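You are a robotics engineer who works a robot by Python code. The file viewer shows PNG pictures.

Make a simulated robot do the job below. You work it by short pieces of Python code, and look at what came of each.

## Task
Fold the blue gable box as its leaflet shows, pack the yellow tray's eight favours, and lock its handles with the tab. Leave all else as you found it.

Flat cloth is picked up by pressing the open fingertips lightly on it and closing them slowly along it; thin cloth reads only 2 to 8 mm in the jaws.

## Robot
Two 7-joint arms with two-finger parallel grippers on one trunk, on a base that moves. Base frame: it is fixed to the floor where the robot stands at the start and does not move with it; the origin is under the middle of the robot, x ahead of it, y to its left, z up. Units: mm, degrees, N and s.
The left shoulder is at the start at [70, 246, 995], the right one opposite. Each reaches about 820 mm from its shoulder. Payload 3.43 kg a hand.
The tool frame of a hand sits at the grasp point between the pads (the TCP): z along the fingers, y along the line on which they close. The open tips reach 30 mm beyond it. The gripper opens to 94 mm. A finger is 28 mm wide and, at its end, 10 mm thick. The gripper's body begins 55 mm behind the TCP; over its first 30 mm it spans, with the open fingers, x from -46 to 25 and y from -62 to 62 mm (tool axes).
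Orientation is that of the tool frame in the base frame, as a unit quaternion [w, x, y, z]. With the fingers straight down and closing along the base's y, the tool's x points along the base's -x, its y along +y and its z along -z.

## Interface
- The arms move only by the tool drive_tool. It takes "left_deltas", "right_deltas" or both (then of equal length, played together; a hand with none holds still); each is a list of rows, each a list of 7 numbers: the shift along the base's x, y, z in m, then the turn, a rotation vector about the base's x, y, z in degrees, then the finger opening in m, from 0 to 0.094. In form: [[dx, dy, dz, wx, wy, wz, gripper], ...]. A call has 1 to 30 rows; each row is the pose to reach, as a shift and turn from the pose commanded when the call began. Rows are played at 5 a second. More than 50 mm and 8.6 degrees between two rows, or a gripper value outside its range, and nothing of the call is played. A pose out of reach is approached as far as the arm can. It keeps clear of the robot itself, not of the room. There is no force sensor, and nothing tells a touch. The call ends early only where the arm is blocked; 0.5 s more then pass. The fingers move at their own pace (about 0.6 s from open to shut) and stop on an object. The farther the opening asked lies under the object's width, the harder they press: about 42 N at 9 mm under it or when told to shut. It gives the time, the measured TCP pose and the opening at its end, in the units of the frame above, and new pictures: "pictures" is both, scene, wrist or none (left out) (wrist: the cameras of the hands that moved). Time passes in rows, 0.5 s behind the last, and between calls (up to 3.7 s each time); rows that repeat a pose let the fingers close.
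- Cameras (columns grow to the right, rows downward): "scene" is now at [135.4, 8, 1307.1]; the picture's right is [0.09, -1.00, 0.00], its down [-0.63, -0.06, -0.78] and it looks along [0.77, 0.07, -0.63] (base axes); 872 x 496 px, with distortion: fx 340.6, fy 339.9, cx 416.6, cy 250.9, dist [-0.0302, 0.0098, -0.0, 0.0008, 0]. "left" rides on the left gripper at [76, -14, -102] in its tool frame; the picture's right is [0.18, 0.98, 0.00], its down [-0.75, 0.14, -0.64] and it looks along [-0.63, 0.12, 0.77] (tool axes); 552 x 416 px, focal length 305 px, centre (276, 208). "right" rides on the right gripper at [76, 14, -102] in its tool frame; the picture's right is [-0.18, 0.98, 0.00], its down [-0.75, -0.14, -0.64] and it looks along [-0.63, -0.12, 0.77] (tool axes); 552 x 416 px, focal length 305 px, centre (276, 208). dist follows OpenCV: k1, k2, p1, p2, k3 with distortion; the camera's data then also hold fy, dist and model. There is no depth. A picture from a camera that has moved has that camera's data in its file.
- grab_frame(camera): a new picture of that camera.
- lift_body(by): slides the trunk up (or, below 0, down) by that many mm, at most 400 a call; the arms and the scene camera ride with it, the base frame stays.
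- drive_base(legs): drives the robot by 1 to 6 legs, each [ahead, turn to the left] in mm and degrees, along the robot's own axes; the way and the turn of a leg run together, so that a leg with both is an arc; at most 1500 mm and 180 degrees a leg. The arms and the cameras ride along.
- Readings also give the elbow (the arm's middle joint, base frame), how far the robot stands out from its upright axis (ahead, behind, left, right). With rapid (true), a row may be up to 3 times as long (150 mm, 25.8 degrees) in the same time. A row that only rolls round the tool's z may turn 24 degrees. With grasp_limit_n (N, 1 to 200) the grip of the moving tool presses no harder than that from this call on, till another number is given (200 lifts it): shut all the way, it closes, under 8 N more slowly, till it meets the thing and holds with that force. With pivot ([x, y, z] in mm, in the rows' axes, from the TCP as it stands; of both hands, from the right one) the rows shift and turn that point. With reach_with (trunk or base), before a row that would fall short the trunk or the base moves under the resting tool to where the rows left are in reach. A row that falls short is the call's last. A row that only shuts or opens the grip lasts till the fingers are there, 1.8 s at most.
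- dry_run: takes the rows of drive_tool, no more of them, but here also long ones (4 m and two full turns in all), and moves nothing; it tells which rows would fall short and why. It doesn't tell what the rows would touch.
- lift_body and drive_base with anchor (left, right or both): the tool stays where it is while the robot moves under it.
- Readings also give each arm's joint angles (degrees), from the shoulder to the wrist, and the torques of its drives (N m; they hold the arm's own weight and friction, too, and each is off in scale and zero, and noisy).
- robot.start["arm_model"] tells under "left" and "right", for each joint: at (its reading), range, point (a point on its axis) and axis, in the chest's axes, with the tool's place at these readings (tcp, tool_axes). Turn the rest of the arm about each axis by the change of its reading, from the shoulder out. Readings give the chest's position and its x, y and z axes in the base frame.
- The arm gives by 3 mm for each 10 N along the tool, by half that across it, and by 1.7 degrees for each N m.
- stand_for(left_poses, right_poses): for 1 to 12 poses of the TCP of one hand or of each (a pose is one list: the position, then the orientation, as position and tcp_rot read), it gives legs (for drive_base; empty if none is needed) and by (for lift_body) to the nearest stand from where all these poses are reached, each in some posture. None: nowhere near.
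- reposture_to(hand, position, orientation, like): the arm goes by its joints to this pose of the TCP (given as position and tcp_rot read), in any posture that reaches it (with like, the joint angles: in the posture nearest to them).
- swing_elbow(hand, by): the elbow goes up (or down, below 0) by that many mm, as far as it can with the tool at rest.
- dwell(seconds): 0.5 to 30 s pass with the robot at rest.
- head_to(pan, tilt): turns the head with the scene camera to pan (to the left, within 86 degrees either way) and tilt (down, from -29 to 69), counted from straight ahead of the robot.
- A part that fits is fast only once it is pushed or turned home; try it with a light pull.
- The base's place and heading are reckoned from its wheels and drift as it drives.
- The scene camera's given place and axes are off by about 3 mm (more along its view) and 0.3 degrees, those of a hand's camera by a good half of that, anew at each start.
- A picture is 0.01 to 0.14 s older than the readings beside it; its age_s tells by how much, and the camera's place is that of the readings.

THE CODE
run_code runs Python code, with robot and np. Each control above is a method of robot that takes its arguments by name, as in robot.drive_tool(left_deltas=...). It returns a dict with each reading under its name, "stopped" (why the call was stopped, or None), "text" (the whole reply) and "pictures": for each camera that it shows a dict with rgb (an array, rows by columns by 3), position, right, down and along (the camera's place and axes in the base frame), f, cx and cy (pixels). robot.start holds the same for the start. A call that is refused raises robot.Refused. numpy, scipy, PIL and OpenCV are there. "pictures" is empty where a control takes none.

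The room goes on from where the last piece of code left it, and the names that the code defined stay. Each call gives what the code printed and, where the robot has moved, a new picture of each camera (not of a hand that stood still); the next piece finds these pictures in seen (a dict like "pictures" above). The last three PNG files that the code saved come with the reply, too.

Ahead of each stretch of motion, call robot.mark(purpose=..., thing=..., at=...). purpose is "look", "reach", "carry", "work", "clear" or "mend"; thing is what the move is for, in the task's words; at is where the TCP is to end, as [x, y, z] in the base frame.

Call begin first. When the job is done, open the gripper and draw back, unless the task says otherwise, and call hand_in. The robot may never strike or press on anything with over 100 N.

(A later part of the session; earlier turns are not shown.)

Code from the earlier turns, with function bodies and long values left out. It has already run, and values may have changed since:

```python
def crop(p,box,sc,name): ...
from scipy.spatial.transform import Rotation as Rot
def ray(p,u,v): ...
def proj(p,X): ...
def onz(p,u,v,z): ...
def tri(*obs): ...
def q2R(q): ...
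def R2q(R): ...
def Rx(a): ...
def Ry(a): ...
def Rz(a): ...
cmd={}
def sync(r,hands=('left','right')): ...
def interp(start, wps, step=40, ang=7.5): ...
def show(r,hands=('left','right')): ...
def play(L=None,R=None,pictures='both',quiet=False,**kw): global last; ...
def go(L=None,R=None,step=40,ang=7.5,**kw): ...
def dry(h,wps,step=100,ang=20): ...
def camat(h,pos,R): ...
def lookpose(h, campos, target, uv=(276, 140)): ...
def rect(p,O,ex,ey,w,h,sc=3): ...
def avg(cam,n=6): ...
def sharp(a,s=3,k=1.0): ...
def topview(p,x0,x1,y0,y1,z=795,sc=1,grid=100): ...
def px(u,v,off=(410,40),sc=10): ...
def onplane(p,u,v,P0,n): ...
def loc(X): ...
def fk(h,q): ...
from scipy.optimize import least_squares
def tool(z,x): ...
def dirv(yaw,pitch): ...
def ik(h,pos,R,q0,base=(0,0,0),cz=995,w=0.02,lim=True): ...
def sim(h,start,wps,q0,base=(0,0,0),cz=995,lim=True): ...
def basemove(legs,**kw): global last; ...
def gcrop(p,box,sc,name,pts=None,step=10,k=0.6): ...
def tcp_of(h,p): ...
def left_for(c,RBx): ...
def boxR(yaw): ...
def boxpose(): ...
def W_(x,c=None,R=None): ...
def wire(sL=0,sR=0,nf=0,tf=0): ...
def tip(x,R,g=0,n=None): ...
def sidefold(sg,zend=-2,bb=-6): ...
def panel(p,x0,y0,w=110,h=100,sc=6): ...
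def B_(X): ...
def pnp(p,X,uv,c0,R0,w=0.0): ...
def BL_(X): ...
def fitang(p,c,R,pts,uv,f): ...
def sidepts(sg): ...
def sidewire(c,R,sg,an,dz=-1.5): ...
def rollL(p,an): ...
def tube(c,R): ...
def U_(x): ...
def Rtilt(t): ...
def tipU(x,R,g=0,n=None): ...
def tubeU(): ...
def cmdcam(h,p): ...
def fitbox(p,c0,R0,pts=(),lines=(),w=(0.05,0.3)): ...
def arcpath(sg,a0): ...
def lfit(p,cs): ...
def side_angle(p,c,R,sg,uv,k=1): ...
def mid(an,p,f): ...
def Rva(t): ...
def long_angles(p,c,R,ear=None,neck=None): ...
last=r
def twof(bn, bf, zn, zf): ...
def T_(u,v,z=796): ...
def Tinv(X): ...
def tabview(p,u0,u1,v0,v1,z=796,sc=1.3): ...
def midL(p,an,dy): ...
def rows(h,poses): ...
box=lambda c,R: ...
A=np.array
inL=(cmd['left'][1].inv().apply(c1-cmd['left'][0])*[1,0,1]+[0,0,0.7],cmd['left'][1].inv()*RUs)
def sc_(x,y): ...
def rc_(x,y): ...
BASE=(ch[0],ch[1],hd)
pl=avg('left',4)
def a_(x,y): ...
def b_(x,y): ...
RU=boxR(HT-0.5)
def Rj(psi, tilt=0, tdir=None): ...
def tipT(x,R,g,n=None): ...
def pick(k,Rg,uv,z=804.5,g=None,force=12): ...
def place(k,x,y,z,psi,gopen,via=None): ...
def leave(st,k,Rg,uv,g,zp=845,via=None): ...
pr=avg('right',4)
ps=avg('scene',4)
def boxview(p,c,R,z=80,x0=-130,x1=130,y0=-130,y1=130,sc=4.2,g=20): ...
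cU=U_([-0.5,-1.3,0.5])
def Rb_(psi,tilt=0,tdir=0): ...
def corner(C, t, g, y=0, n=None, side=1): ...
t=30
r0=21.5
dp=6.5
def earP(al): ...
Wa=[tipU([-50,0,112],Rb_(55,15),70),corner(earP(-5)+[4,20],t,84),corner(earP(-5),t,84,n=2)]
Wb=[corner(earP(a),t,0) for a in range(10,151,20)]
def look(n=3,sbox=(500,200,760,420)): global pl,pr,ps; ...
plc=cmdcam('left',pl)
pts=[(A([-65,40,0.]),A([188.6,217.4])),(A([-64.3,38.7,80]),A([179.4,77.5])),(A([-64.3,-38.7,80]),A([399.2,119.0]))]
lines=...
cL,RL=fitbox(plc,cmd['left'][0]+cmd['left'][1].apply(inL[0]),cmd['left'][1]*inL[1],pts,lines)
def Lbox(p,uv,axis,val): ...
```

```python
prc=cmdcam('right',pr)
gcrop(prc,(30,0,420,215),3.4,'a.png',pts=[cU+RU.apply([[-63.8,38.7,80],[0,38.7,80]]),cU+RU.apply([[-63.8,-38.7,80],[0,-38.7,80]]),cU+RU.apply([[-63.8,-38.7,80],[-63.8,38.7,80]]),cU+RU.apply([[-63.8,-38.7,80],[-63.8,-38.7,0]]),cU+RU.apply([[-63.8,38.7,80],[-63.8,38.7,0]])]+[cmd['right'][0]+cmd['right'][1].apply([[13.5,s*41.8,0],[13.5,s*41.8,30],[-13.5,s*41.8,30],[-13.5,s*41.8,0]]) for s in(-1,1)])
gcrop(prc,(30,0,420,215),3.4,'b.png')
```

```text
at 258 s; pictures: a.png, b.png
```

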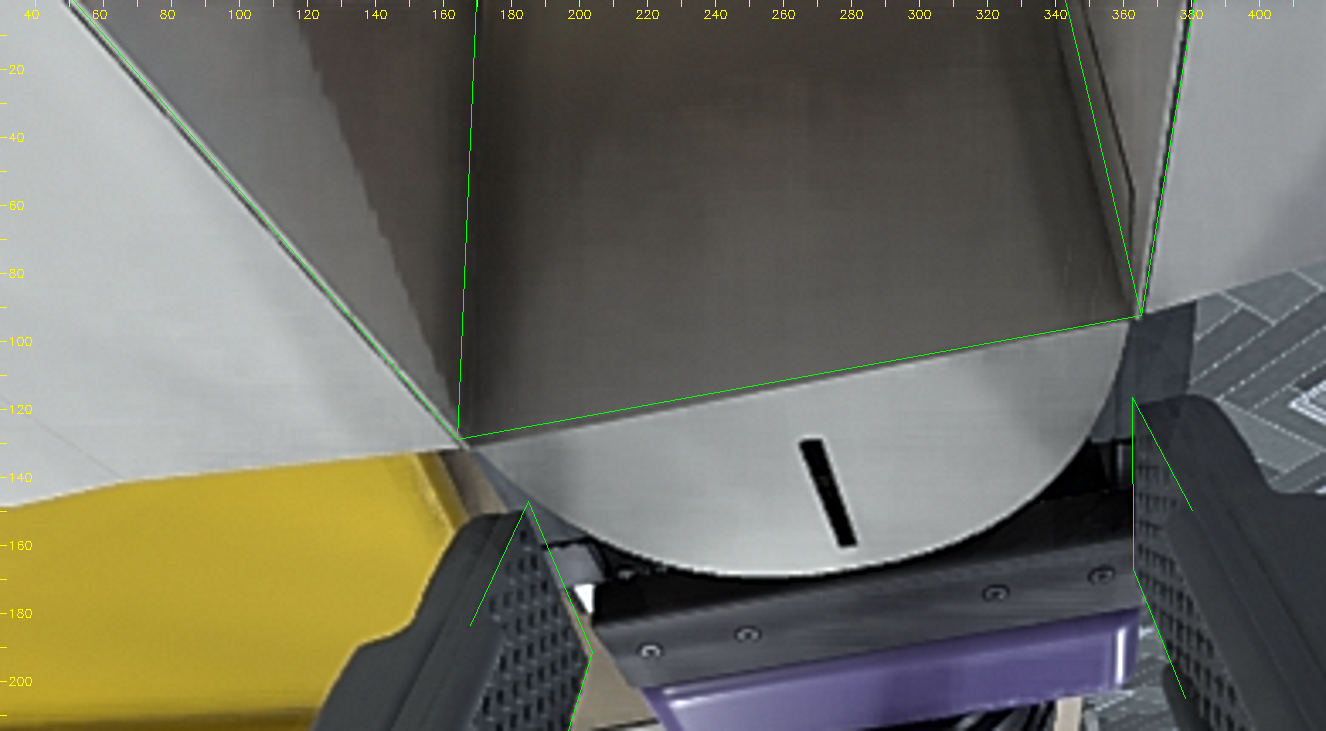

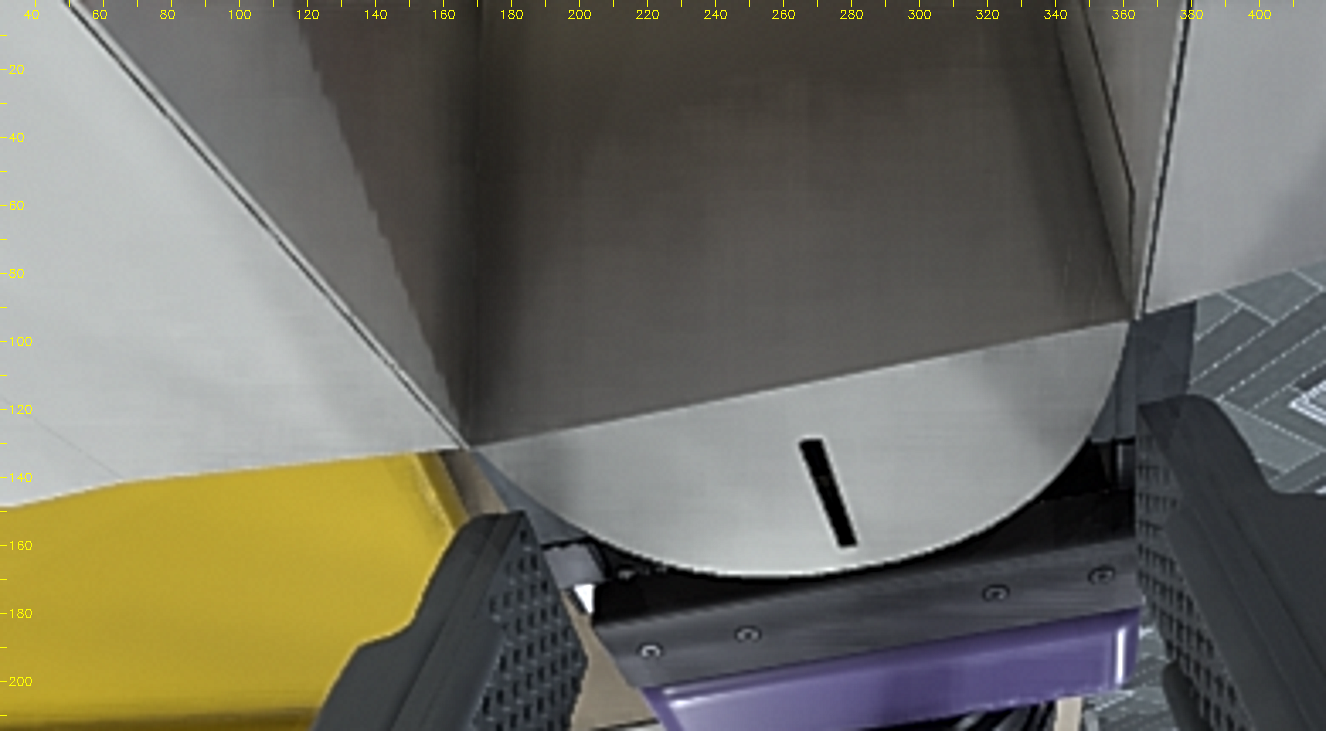

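```python
def camfit(p,dx):
    q=dict(p);R=Rot.from_rotvec(np.radians(dx[3:6]));q['position']=p['position']+dx[:3]
    for k in('right','down','along'): q[k]=R.apply(p[k])
    return q
def f(x):
    pL=camfit(plc,x[0:6]);pR=camfit(prc,x[6:12]);w=x[12];C=x[13:16];D=x[16:19];g=83.6+x[19]
    o=[]
    def pt(p,c,R,X,uv,k=1): o.extend(k*(proj(p,c+R.apply(X))[0]-uv))
    def ln(p,c,R,X1,X2,uv):
        u=proj(p,c+R.apply([X1,X2]));d=u[1]-u[0];d/=np.linalg.norm(d);o.append(d[0]*(uv[1]-u[0,1])-d[1]*(uv[0]-u[0,0]))
    pt(pL,cL,RL,[-64.3,w,80],(179.4,77.5));pt(pL,cL,RL,[-64.3,-w,80],(399.2,119));pt(pL,cL,RL,[-65,w+1.3,0],(188.6,217.4),.5)
    ln(pL,cL,RL,[-65,w,80],[0,w,80],(214,1));ln(pL,cL,RL,[-65,-w,80],[0,-w,80],(361.3,1))
    pt(pR,cU,RU,[-64.3,w,80],(167.3,130.5));pt(pR,cU,RU,[-64.3,-w,80],(362.3,93.6))
    ln(pR,cU,RU,[-65,w,80],[0,w,80],(54,1));ln(pR,cU,RU,[-65,-w,80],[0,-w,80],(376.5,1))
    S1=x[20:23];S2=x[23:26]
    pt(pL,cL,RL,S1,(293,126));pt(pL,cL,RL,S2,(289,220));pt(pR,cU,RU,S1,(268,128.5));pt(pR,cU,RU,S2,(278.7,160))
    for X,s,a,b in((C,1,(144,140),(183.5,150)),(C,-1,(420,184),(364,118.5)),(D,1,(96,162.5),(202,193)),(D,-1,(474,221),(364.5,168))):
        pt(pL,cL,RL,X+[0,s*g/2,0],a);pt(pR,cU,RU,X+[0,s*g/2,0],b,1 if X is C else .3)
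    return np.r_[o,x[0:3]/3,x[3:6]/.4,x[6:9]/3,x[9:12]/.4,x[19]/.5]
x0=np.r_[np.zeros(12),38.7,-90,0,74,-114,0,88,0,-78,0,79,-112,0,77]
o=least_squares(f,x0);print(np.round(o.x,2));print(np.round(o.fun,1))
```

```text
[   0.21   -3.04   -2.      0.01    0.05    0.09    0.03    0.38   -1.13    0.16    0.25   -0.12   37.41  -88.74   -0.06   74.09 -111.97    0.19   87.67
    0.31  -76.89   -0.3    78.65 -110.45   -0.32   75.43]
[-0.  -0.1  0.3 -0.4 -0.3  1.1  0.  -0.2 -0.4 -0.5 -0.2  0.2 -0.3  0.1  0.4  0.1 -0.1 -0.  -0.5  0.   0.2 -0.   0.1 -0.5  0.3  0.3 -0.6  0.5  0.4  0.   0.
  0.4  0.2  0.5 -0.  -0.4 -0.1  0.5  0.1 -1.  -0.7  0.   0.1  0.2  0.   0.1 -0.4  0.4  0.6 -0.3  0.6]
at 258 s; pictures: none, as the robot has not moved
```

```python
cU=U_([-0.5,0,-1.5])
w0=corner(earP(-7),t,80)
robot.mark(purpose='work',thing='blue gable box (fold left ear)',at=list(map(float,corner(earP(150),t,0)[0])))
r=play(R=[w0,(w0[0],w0[1],0)],grasp_limit_n=6,pictures='none')
print('width',r['right_width'])
assert 58<r['right_width']<76
P=[corner(earP(a),t,0) for a in (8,25,45,65,85,105,122,138,150)]
r=play(R=P)
look()
```

```text
right [725.2, -781.0, 902.9] w 68.9 z [-0.13, 0.48, -0.87] x [0.2, -0.84, -0.5] J [132.4, 80.3, 61.8, 136.4, -33.3, -83.7, -12.7] elb [608.4, -1171.5, 1032.6] err [ 1.53 -1.   -0.08]
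t 259.9 stopped None chest [343.1, -696.3, 993.5] base [346.5, -695.8, 14.2]
width 68.9
right [735.6, -820.5, 919.9] w 57.9 z [-0.11, 0.49, -0.87] x [0.21, -0.84, -0.5] J [135.5, 87.7, 62.2, 134.6, -28.6, -93.8, -13.4] elb [579.1, -1189.3, 1011.0] err [ 2.2  -1.74  3.55]
t 262.5 stopped None chest [343.5, -696.1, 993.5] base [346.5, -695.8, 14.2]
right tip in box [-58.6   1.9  95.4] cmd [-60.8  -0.   91.9]
TQ R [8.49, -4.22, 5.07, 1.5, 1.53, 0.34, 0.1] L [9.48, 6.67, -0.74, -2.82, 0.81, 0.86, 0.18] wL 77.9
at 263 s; pictures: scene, right, a.png, b.png, c.png
```

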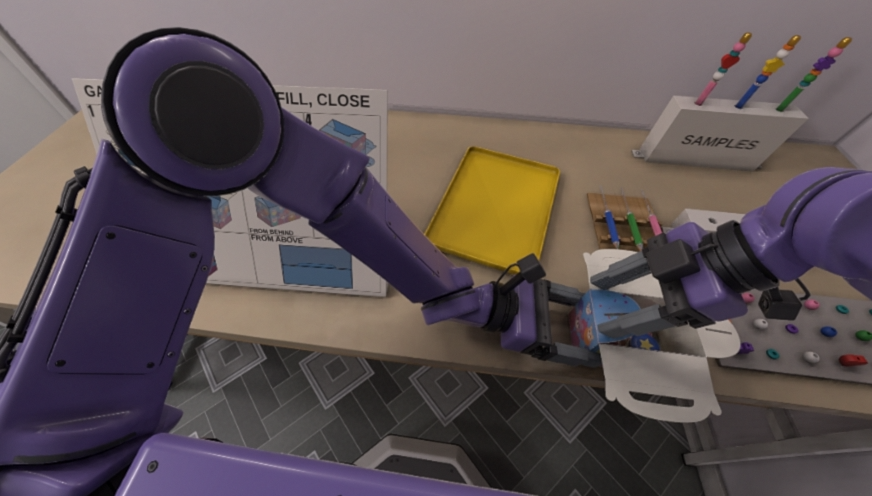

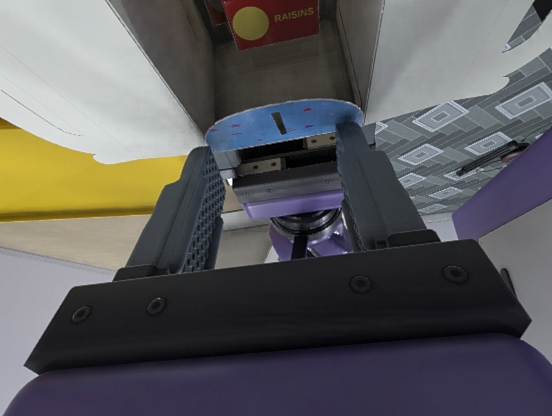

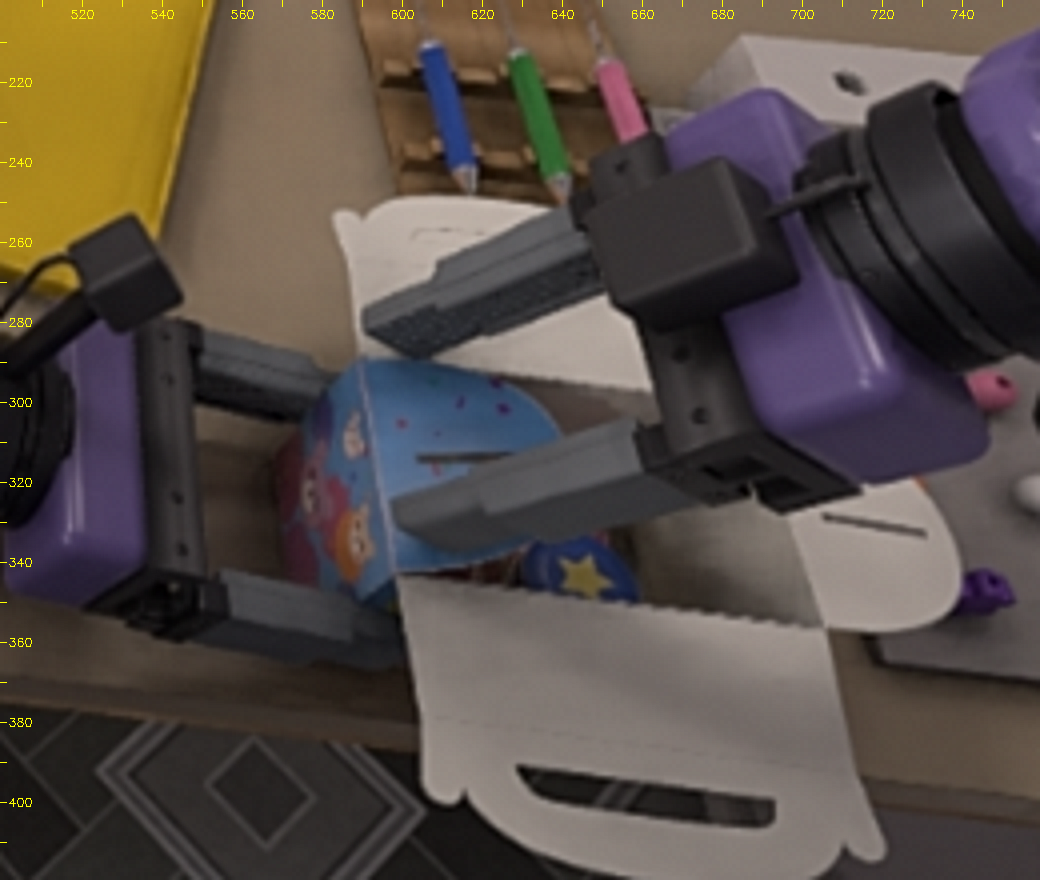

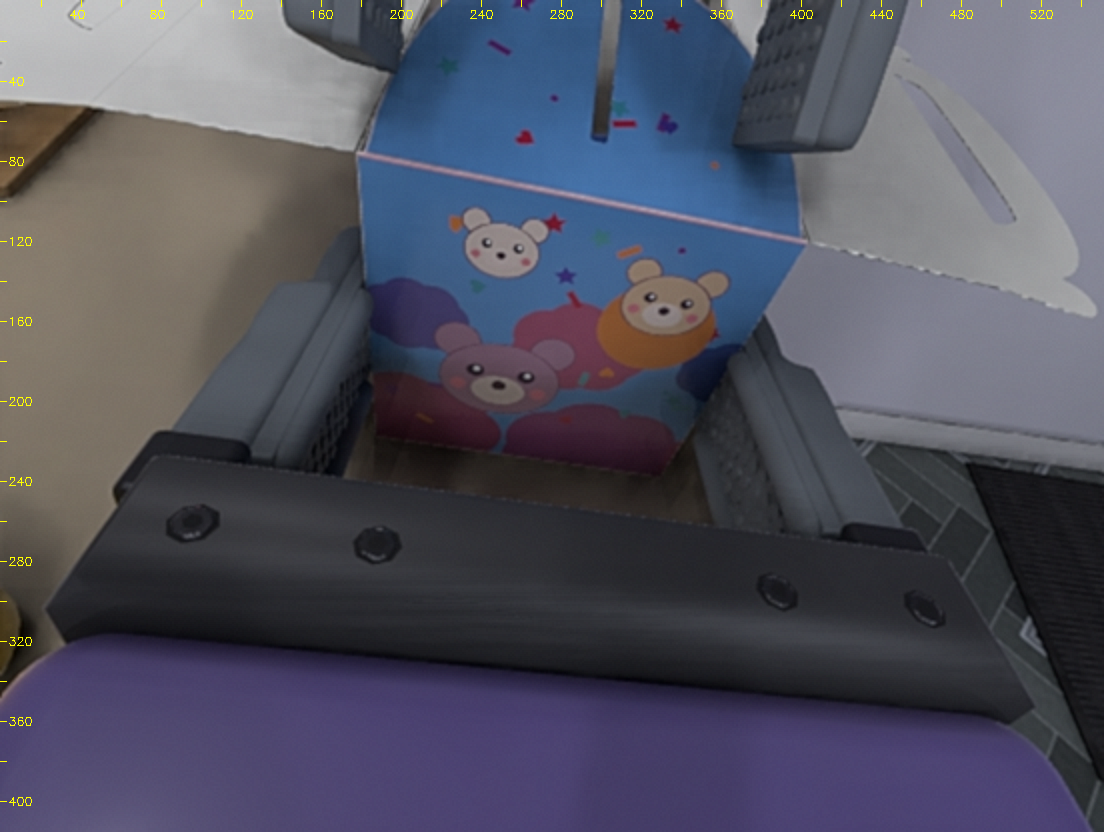

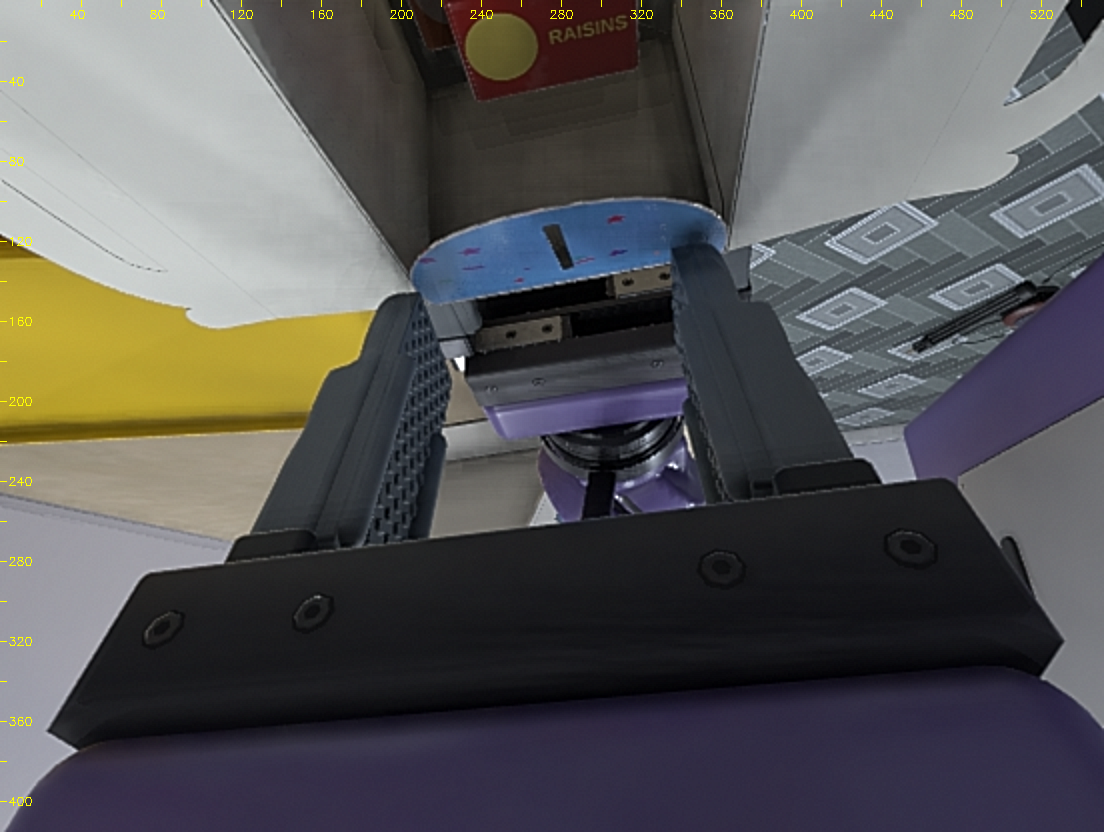

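```python
def rollx(w,deg,py=0):
    # roll pose w about the box's x axis through its fingertip (offset py in y); deg>0: far finger up
    Q=Rot.from_rotvec(RU.apply([1,0,0])*np.radians(deg));T=w[0]+30*w[1].apply([0,0,1])+RU.apply([0,py,0])
    return (T+Q.apply(w[0]-T),Q*w[1],w[2])
C=earP(150)
P=[rollx(corner(C,26,0),5,-28),rollx(corner(C+[1,0],20,0),5,-20),rollx(corner(C+[2,-.5],13,0),4,-10),rollx(corner(C+[3,-1.5],6,0),2,0),corner((-45.5,82),0,0),corner((-45.5,78),0,0)]
robot.mark(purpose='work',thing='blue gable box (crease of left ear)',at=list(map(float,corner((-45.5,70.5),0,0)[0])))
r=play(R=P,pictures='none');print(r['right_joint torques'],r['left_joint torques'])
assert r['right_width']<12
r=play(R=[corner((-45.5,74),0,0)]+[corner((-45.5,70.5),0,0)]*6)
look()
```

```text
right [729.8, -805.3, 909.8] w 33.6 z [-0.0, -0.0, -1.0] x [0.24, -0.97, -0.0] J [132.5, 64.9, 67.1, 134.5, -31.2, -109.2, 11.5] elb [649.3, -1132.7, 1089.7] err [-0.39  0.67  3.3 ]
t 265.0 stopped None chest [344.0, -695.6, 996.8] base [346.5, -695.8, 14.3]
[10.14, -2.76, 4.17, -2.04, 0.14, 0.14, 0.1] [9.77, 6.89, 0.41, -1.66, 0.42, 0.07, -0.06]
Traceback (most recent call last):
  File "code112", line 9, in <module>
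    assert r['right_width']<12
           ^^^^^^^^^^^^^^^^^^^
AssertionError
at 265 s; pictures: scene, right
```

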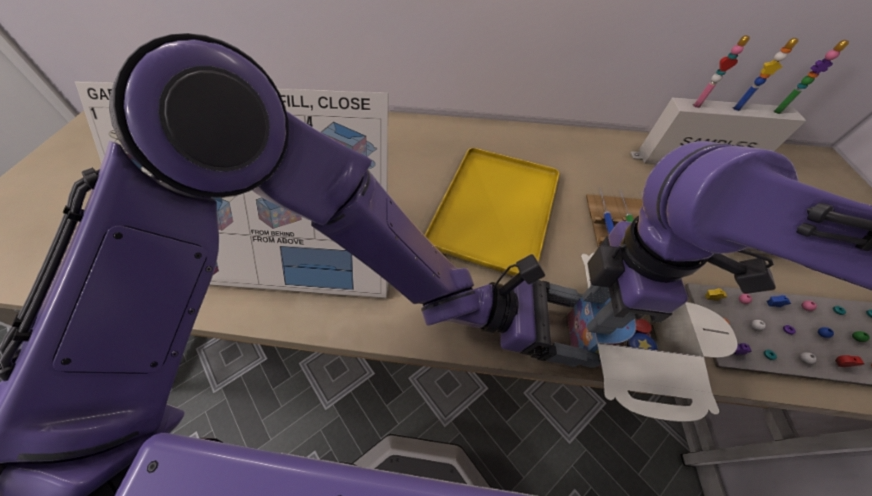

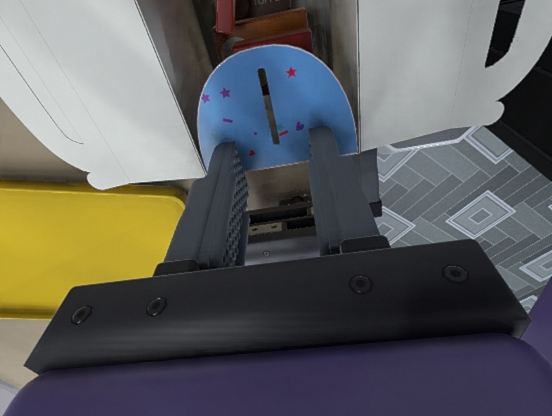

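```python
r=play(R=[corner((-45.5,73),0,0)]+[corner((-45.5,69.5),0,0)]*6,pictures='none');print(r['right_joint torques'],r['left_joint torques'])
robot.mark(purpose='reach',thing='blue gable box (right ear)',at=list(map(float,corner((-20,104),8,0)[0])))
r=play(R=[corner((-45.5,80),0,0),corner((-42,95),2,0),corner((-20,108),8,0)])
look()
```

```text
right [729.7, -804.7, 909.4] w 0.0 z [0.0, -0.0, -1.0] x [0.24, -0.97, 0.0] J [132.6, 64.7, 66.8, 134.5, -31.6, -108.9, 11.5] elb [649.7, -1128.8, 1089.1] err [-0.49  1.27 11.4 ]
t 268.4 stopped None chest [343.2, -696.3, 998.1] base [346.5, -695.8, 14.2]
[3.92, -2.96, 0.84, 0.03, -0.19, 0.36, 0.09] [10.6, 5.85, 2.04, -1.18, -0.01, -0.41, 0.0]
right [737.3, -833.0, 939.4] w 0.0 z [-0.04, 0.13, -0.99] x [0.24, -0.96, -0.14] J [136.7, 75.4, 67.6, 133.0, -24.5, -112.9, 5.2] elb [616.6, -1164.3, 1060.9] err [-0.15  1.88  1.31]
t 269.6 stopped None chest [344.5, -694.8, 997.6] base [346.5, -695.8, 14.3]
right tip in box [-35.2   0.2 111.2] cmd [-33.4  -0.  109.9]
TQ R [10.65, -3.03, 5.28, -3.34, 0.13, 0.22, 0.09] L [10.24, 5.91, 1.09, -2.13, 0.31, 0.03, 0.03] wL 77.6
at 270 s; pictures: scene, right, a.png, b.png, c.png
```

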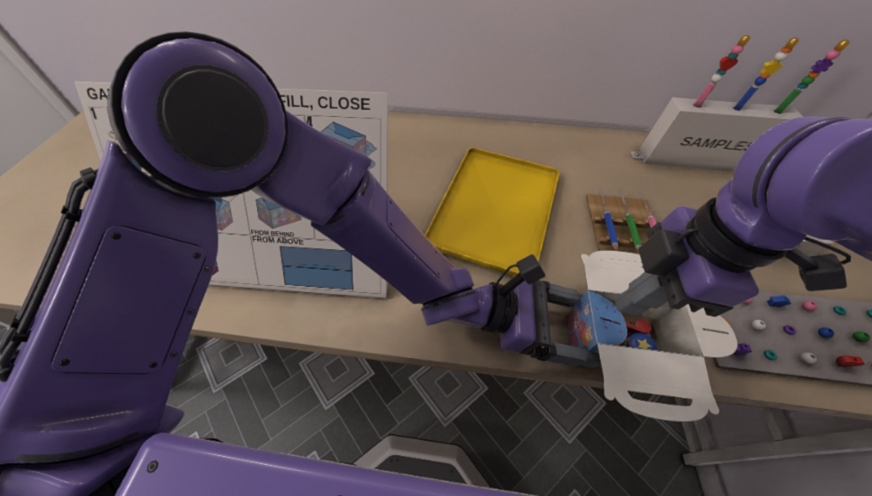

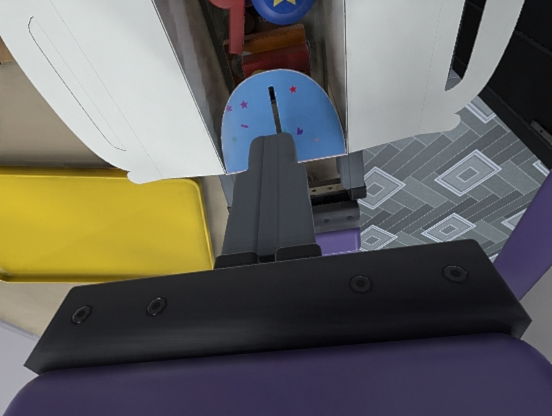

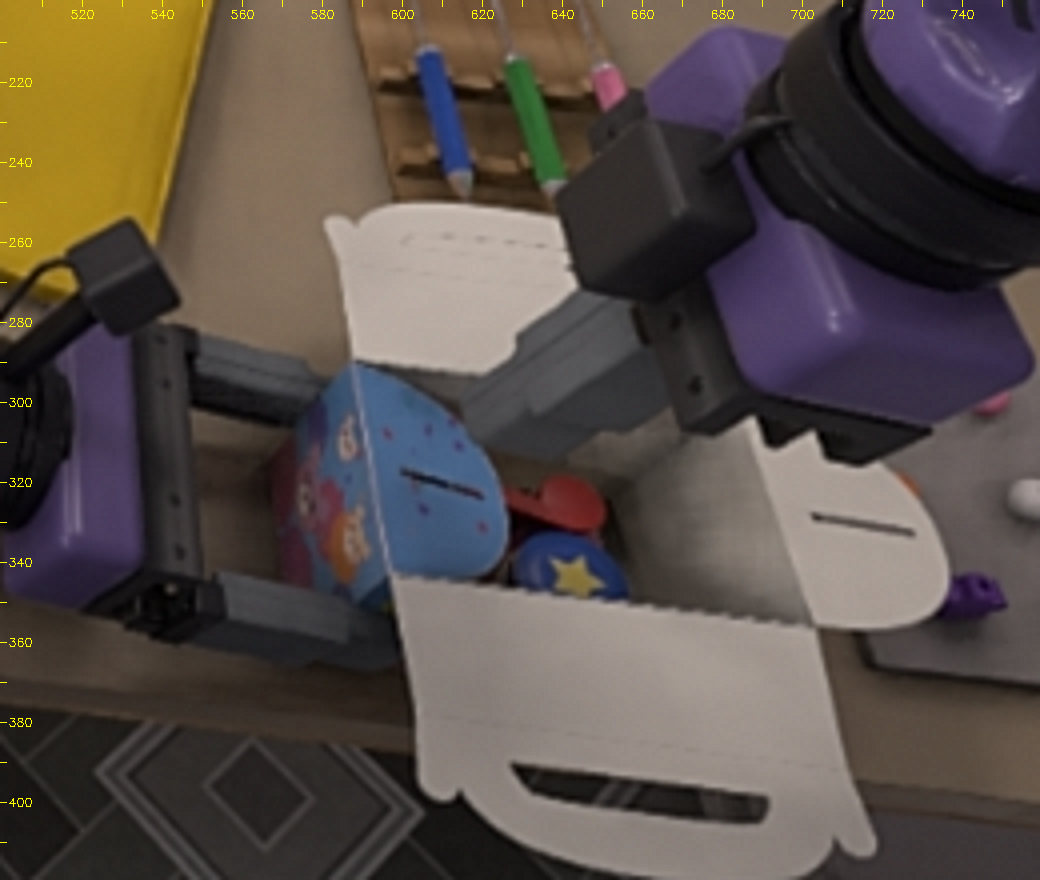

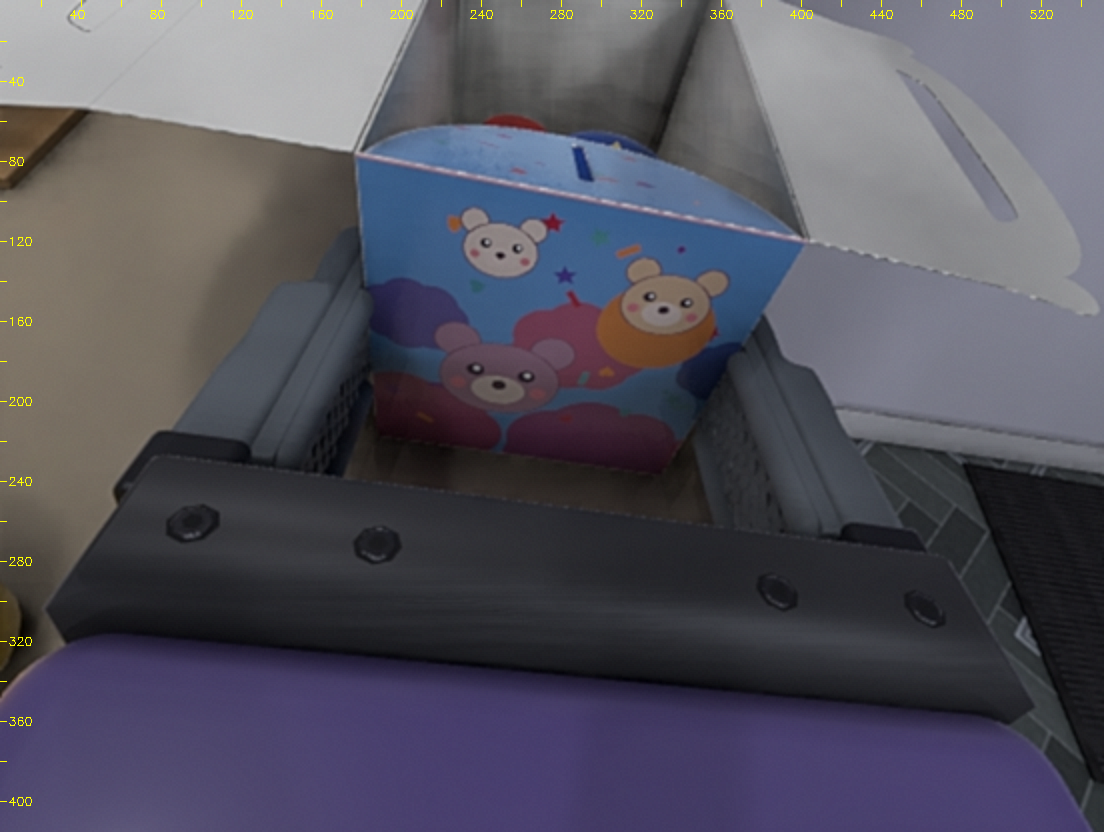

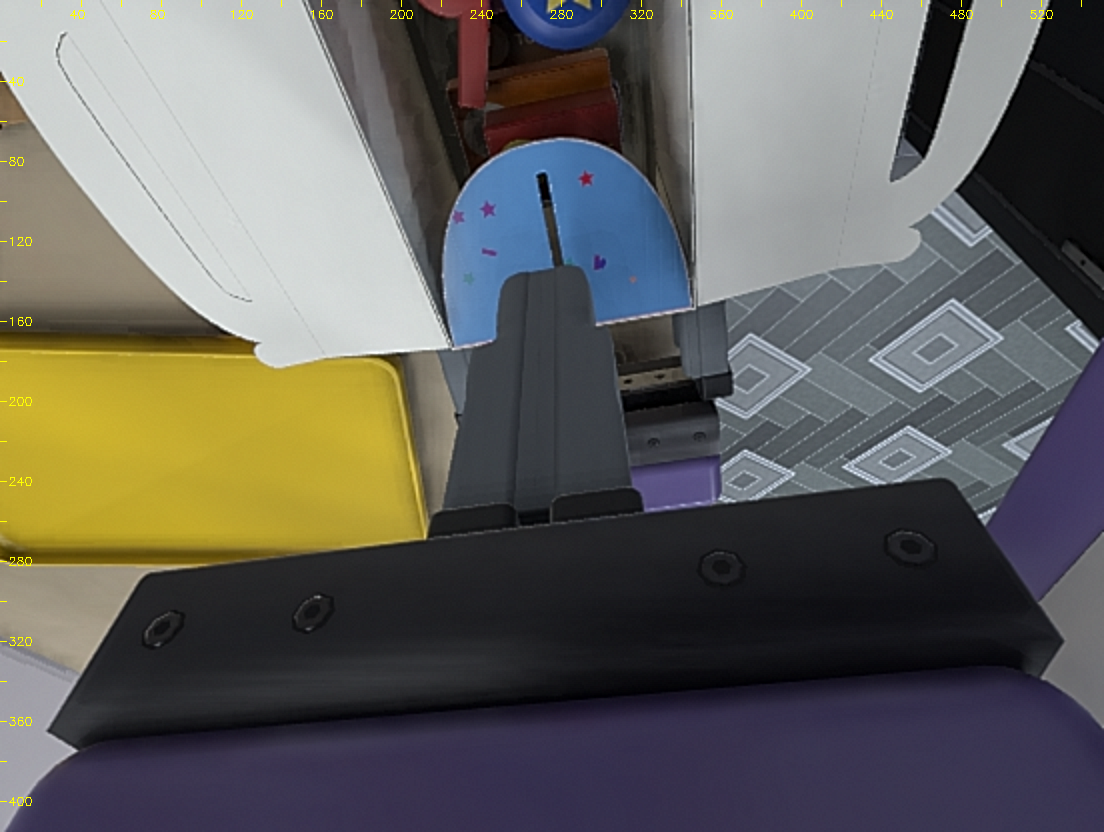

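```python
ELL=np.array([[0,37.4],[8,37.1],[15,36.2],[25,33.4],[35,28.2],[42,22.5],[48,15],[52,7.5],[53.5,0]]);ELL=np.vstack([ELL,ELL[-2::-1]*[1,-1]])
def earwire(c,R,sg,ang,pts=None):
    # ang: fold angle from upright, + inward; sg=-1 left ear, +1 right ear
    a=np.radians(ang);E=ELL if pts is None else np.array(pts,float)
    return c+R.apply(np.c_[sg*(64.4-E[:,0]*np.sin(a)),E[:,1],80+E[:,0]*np.cos(a)])
prc=cmdcam('right',pr);plc=cmdcam('left',pl)
pts=[(A([-64.4,38.4,80.]),A([224.5,173.5])),(A([-64.4,-38.4,80.]),A([346.5,153]))]
lines=[(A([-65,38.7,80.]),A([0,38.7,80.]),A([152,1.])),(A([-65,-38.7,80.]),A([0,-38.7,80.]),A([343,1.]))]
c1,R1=fitbox(prc,cU,RU,pts,lines,w=(0.3,1.0))
for an in (100,110,120,130):
    print(an,np.round(proj(prc,earwire(c1,R1,-1,an,[[53.5,0],[46.2,0]])),1).tolist(),np.round(proj(plc,earwire(cL+[0,0,1],RL,-1,an,[[12.6,0],[46.2,0]])),1).tolist())
gcrop(prc,(140,0,380,190),5,'a.png',pts=[earwire(c1,R1,-1,an) for an in(90,120)])
```

```text
shift [1.77 0.04 0.4 ] turn [0.14 0.35 0.39] res [ 0.23 -0.11 -0.32  0.14  0.02 -0.1 ]
100 [[266.0, 74.2], [268.9, 88.4]] [[293.6, 83.0], [291.6, 55.1]]
110 [[266.9, 71.2], [269.5, 85.4]] [[292.4, 88.9], [288.0, 73.6]]
120 [[268.2, 71.6], [270.5, 85.1]] [[291.2, 95.0], [284.7, 91.6]]
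130 [[269.9, 74.8], [271.9, 87.3]] [[290.1, 101.1], [281.8, 109.0]]
at 270 s; pictures: a.png
```

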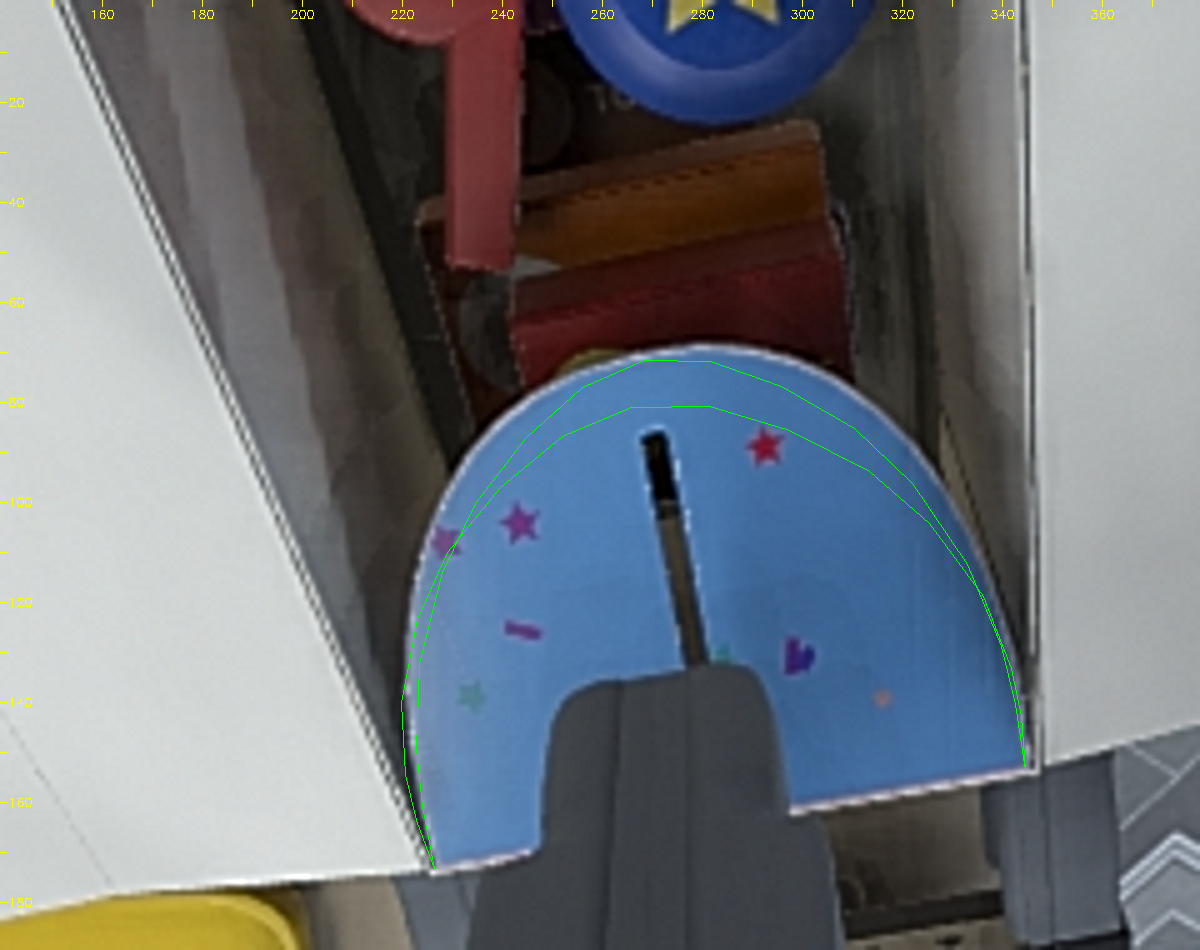

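```python
def cD(D,t,g=0,y=0,n=None): return corner(D,t,g,y,n,side=-1)
robot.mark(purpose='mend',thing='blue gable box (left ear back to flat)',at=list(map(float,cD((-9.5,56),20,y=2)[0])))
r=go(R=[cD((-12,92),17,y=2),cD((-7,70),20,y=2),cD((-9.5,56),20,y=2)],step=25,ang=5)
look()
```

```text
right [746.6, -874.7, 880.1] w 0.0 z [-0.09, 0.33, -0.94] x [0.23, -0.91, -0.34] J [131.0, 93.7, 61.9, 134.4, -34.2, -105.8, -13.1] elb [564.1, -1193.8, 993.3] err [-3.18  1.05  2.03]
t 271.1 stopped None chest [344.4, -695.0, 997.6] base [346.5, -695.8, 14.3]
right tip in box [ 1.4 -1.1 53.4] cmd [ 3.2  2.  51.4]
TQ R [9.06, -3.92, 5.95, -0.6, 0.28, 0.31, 0.09] L [9.95, 5.82, 1.18, -1.6, 0.19, 0.0, 0.01] wL 77.6
at 271 s; pictures: scene, right, a.png, b.png, c.png
```

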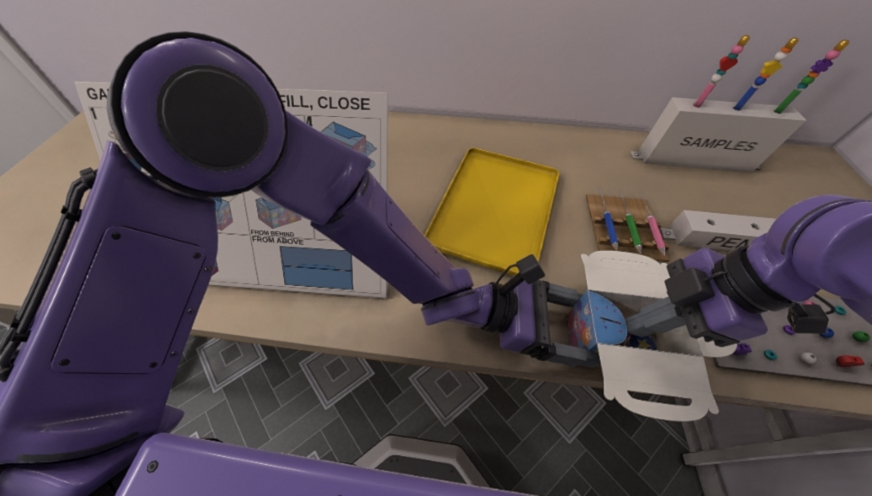

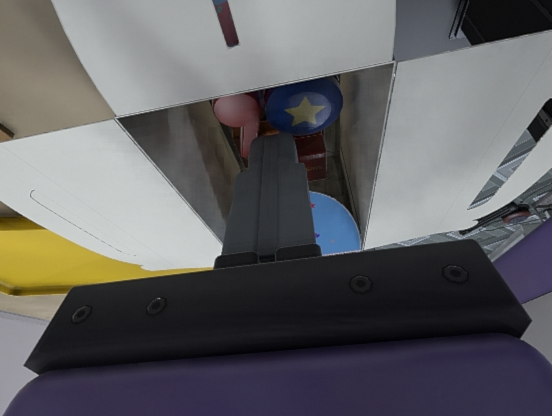

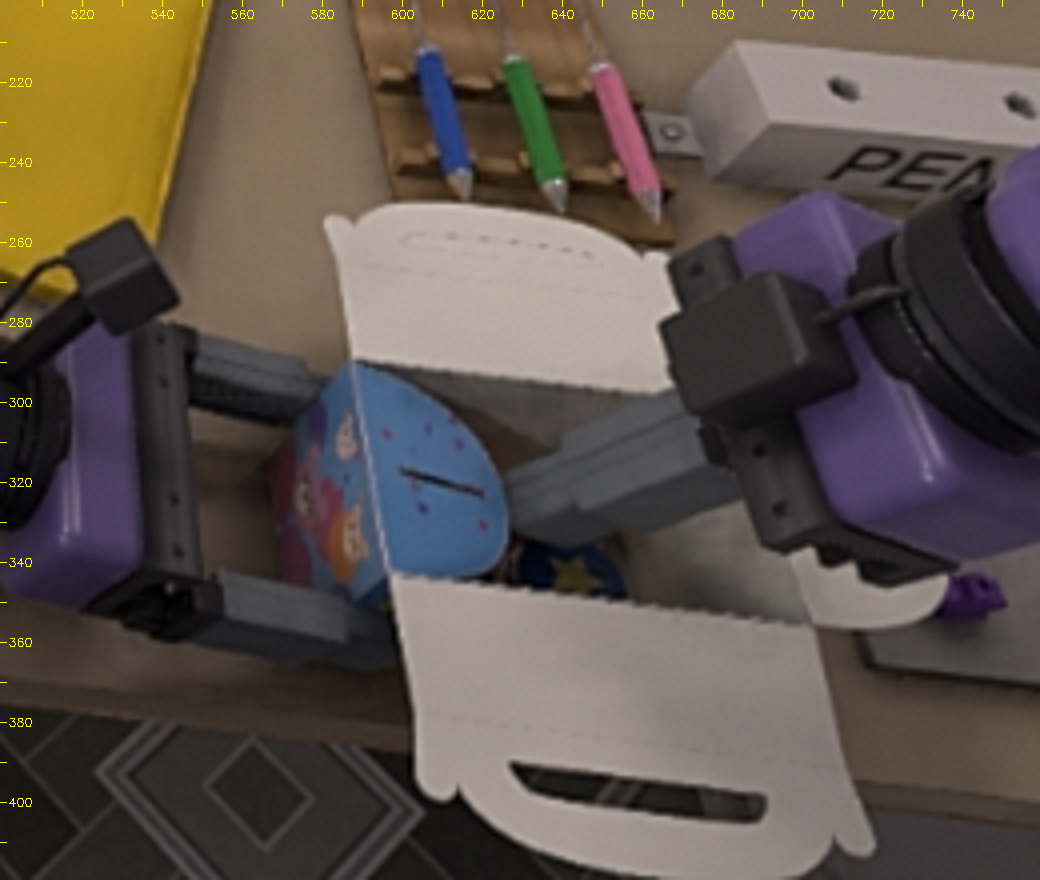

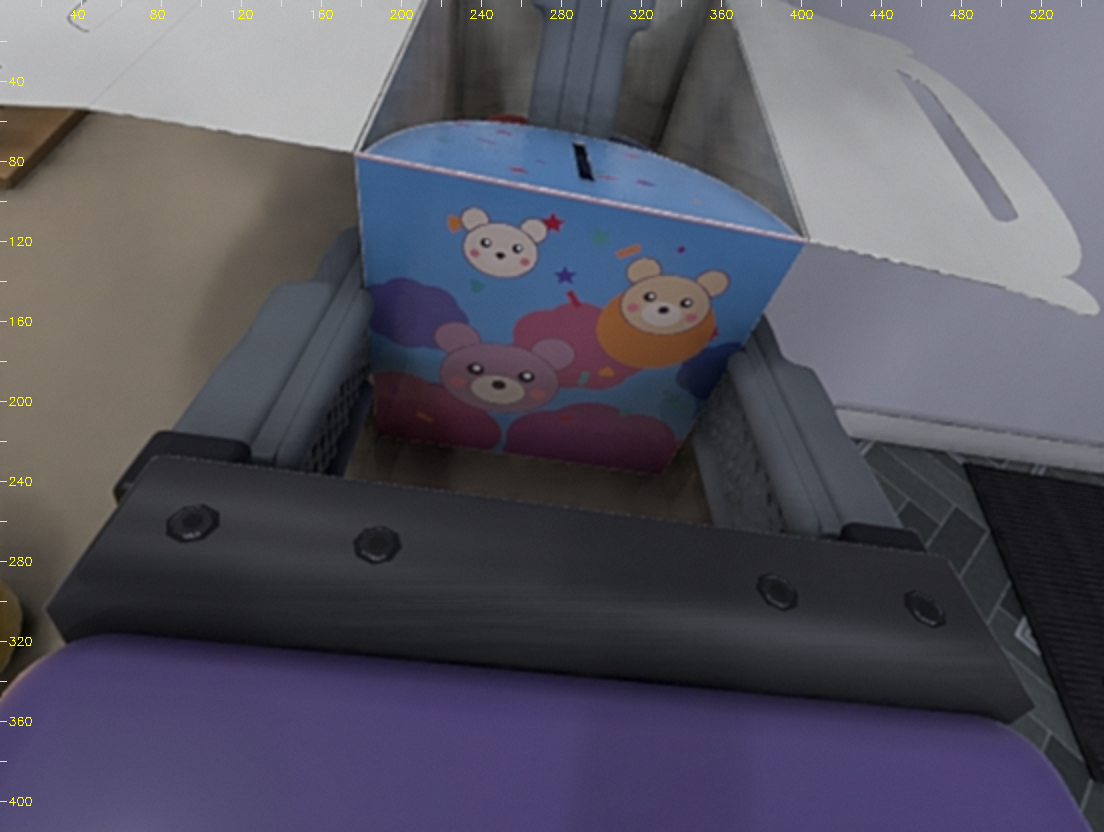

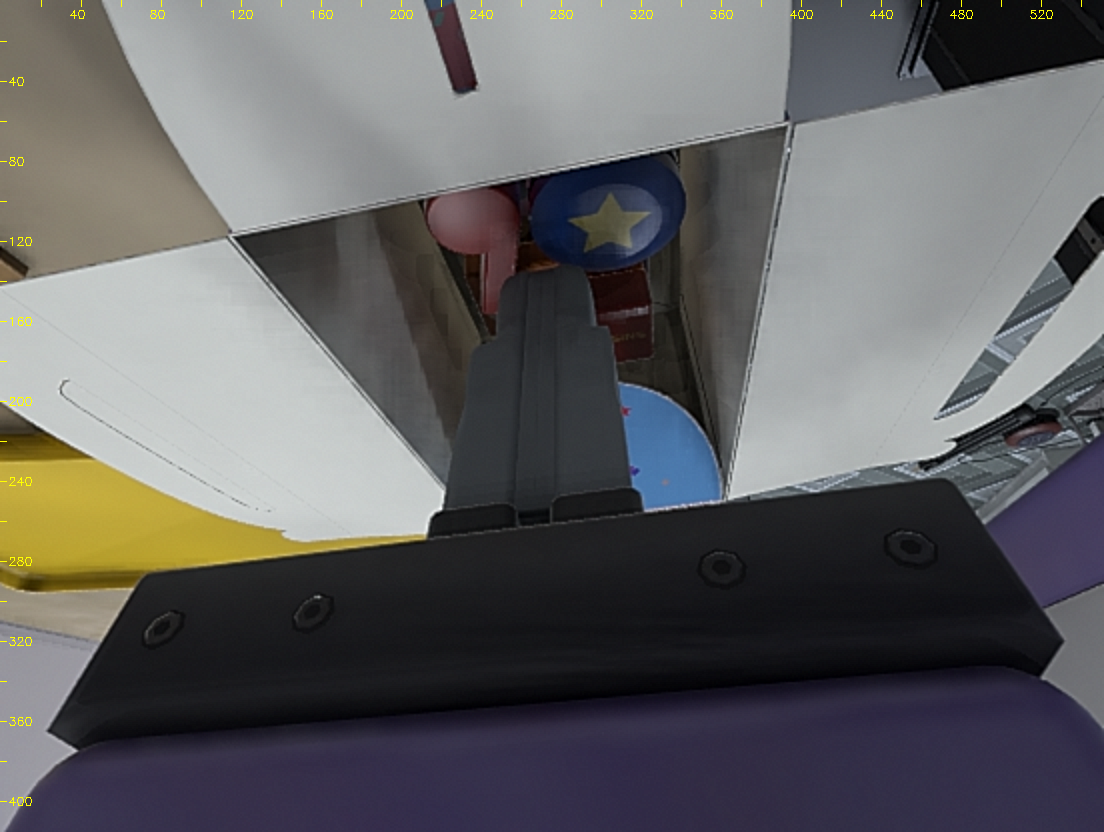

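```python
r=play(R=[cD((-14.5,54.5),20,y=3),cD((-15,59),20,y=3),cD((-14,66),20,y=3),cD((-12.3,73),20,y=3),cD((-11.5,75),20,y=3),cD((-5,78),20,y=3)])
look()
plc=cmdcam('left',pl)
for an in (85,90,95,100): print(an,np.round(proj(plc,earwire(cL+[0,0,1],RL,-1,an,[[12.6,0],[46.2,0]])),1).tolist())
```

```text
right [752.6, -878.8, 900.9] w 0.0 z [-0.09, 0.33, -0.94] x [0.23, -0.91, -0.34] J [132.9, 92.7, 63.7, 132.4, -29.6, -109.5, -11.2] elb [565.8, -1191.2, 997.7] err [0.75 1.07 0.83]
t 272.8 stopped None chest [344.5, -695.0, 997.6] base [346.5, -695.8, 14.3]
right tip in box [ 6.8  3.9 74.2] cmd [ 7.7  3.  73.4]
TQ R [9.2, -4.18, 5.93, -1.63, 0.31, 0.33, 0.1] L [9.56, 4.8, 1.7, -1.74, 0.14, -0.1, 0.02] wL 77.6
85 [[295.6, 74.5], [297.7, 26.3]]
90 [[294.9, 77.2], [295.6, 36.0]]
95 [[294.3, 80.0], [293.6, 45.6]]
100 [[293.6, 83.0], [291.6, 55.1]]
at 273 s; pictures: scene, right, a.png, b.png, c.png
```

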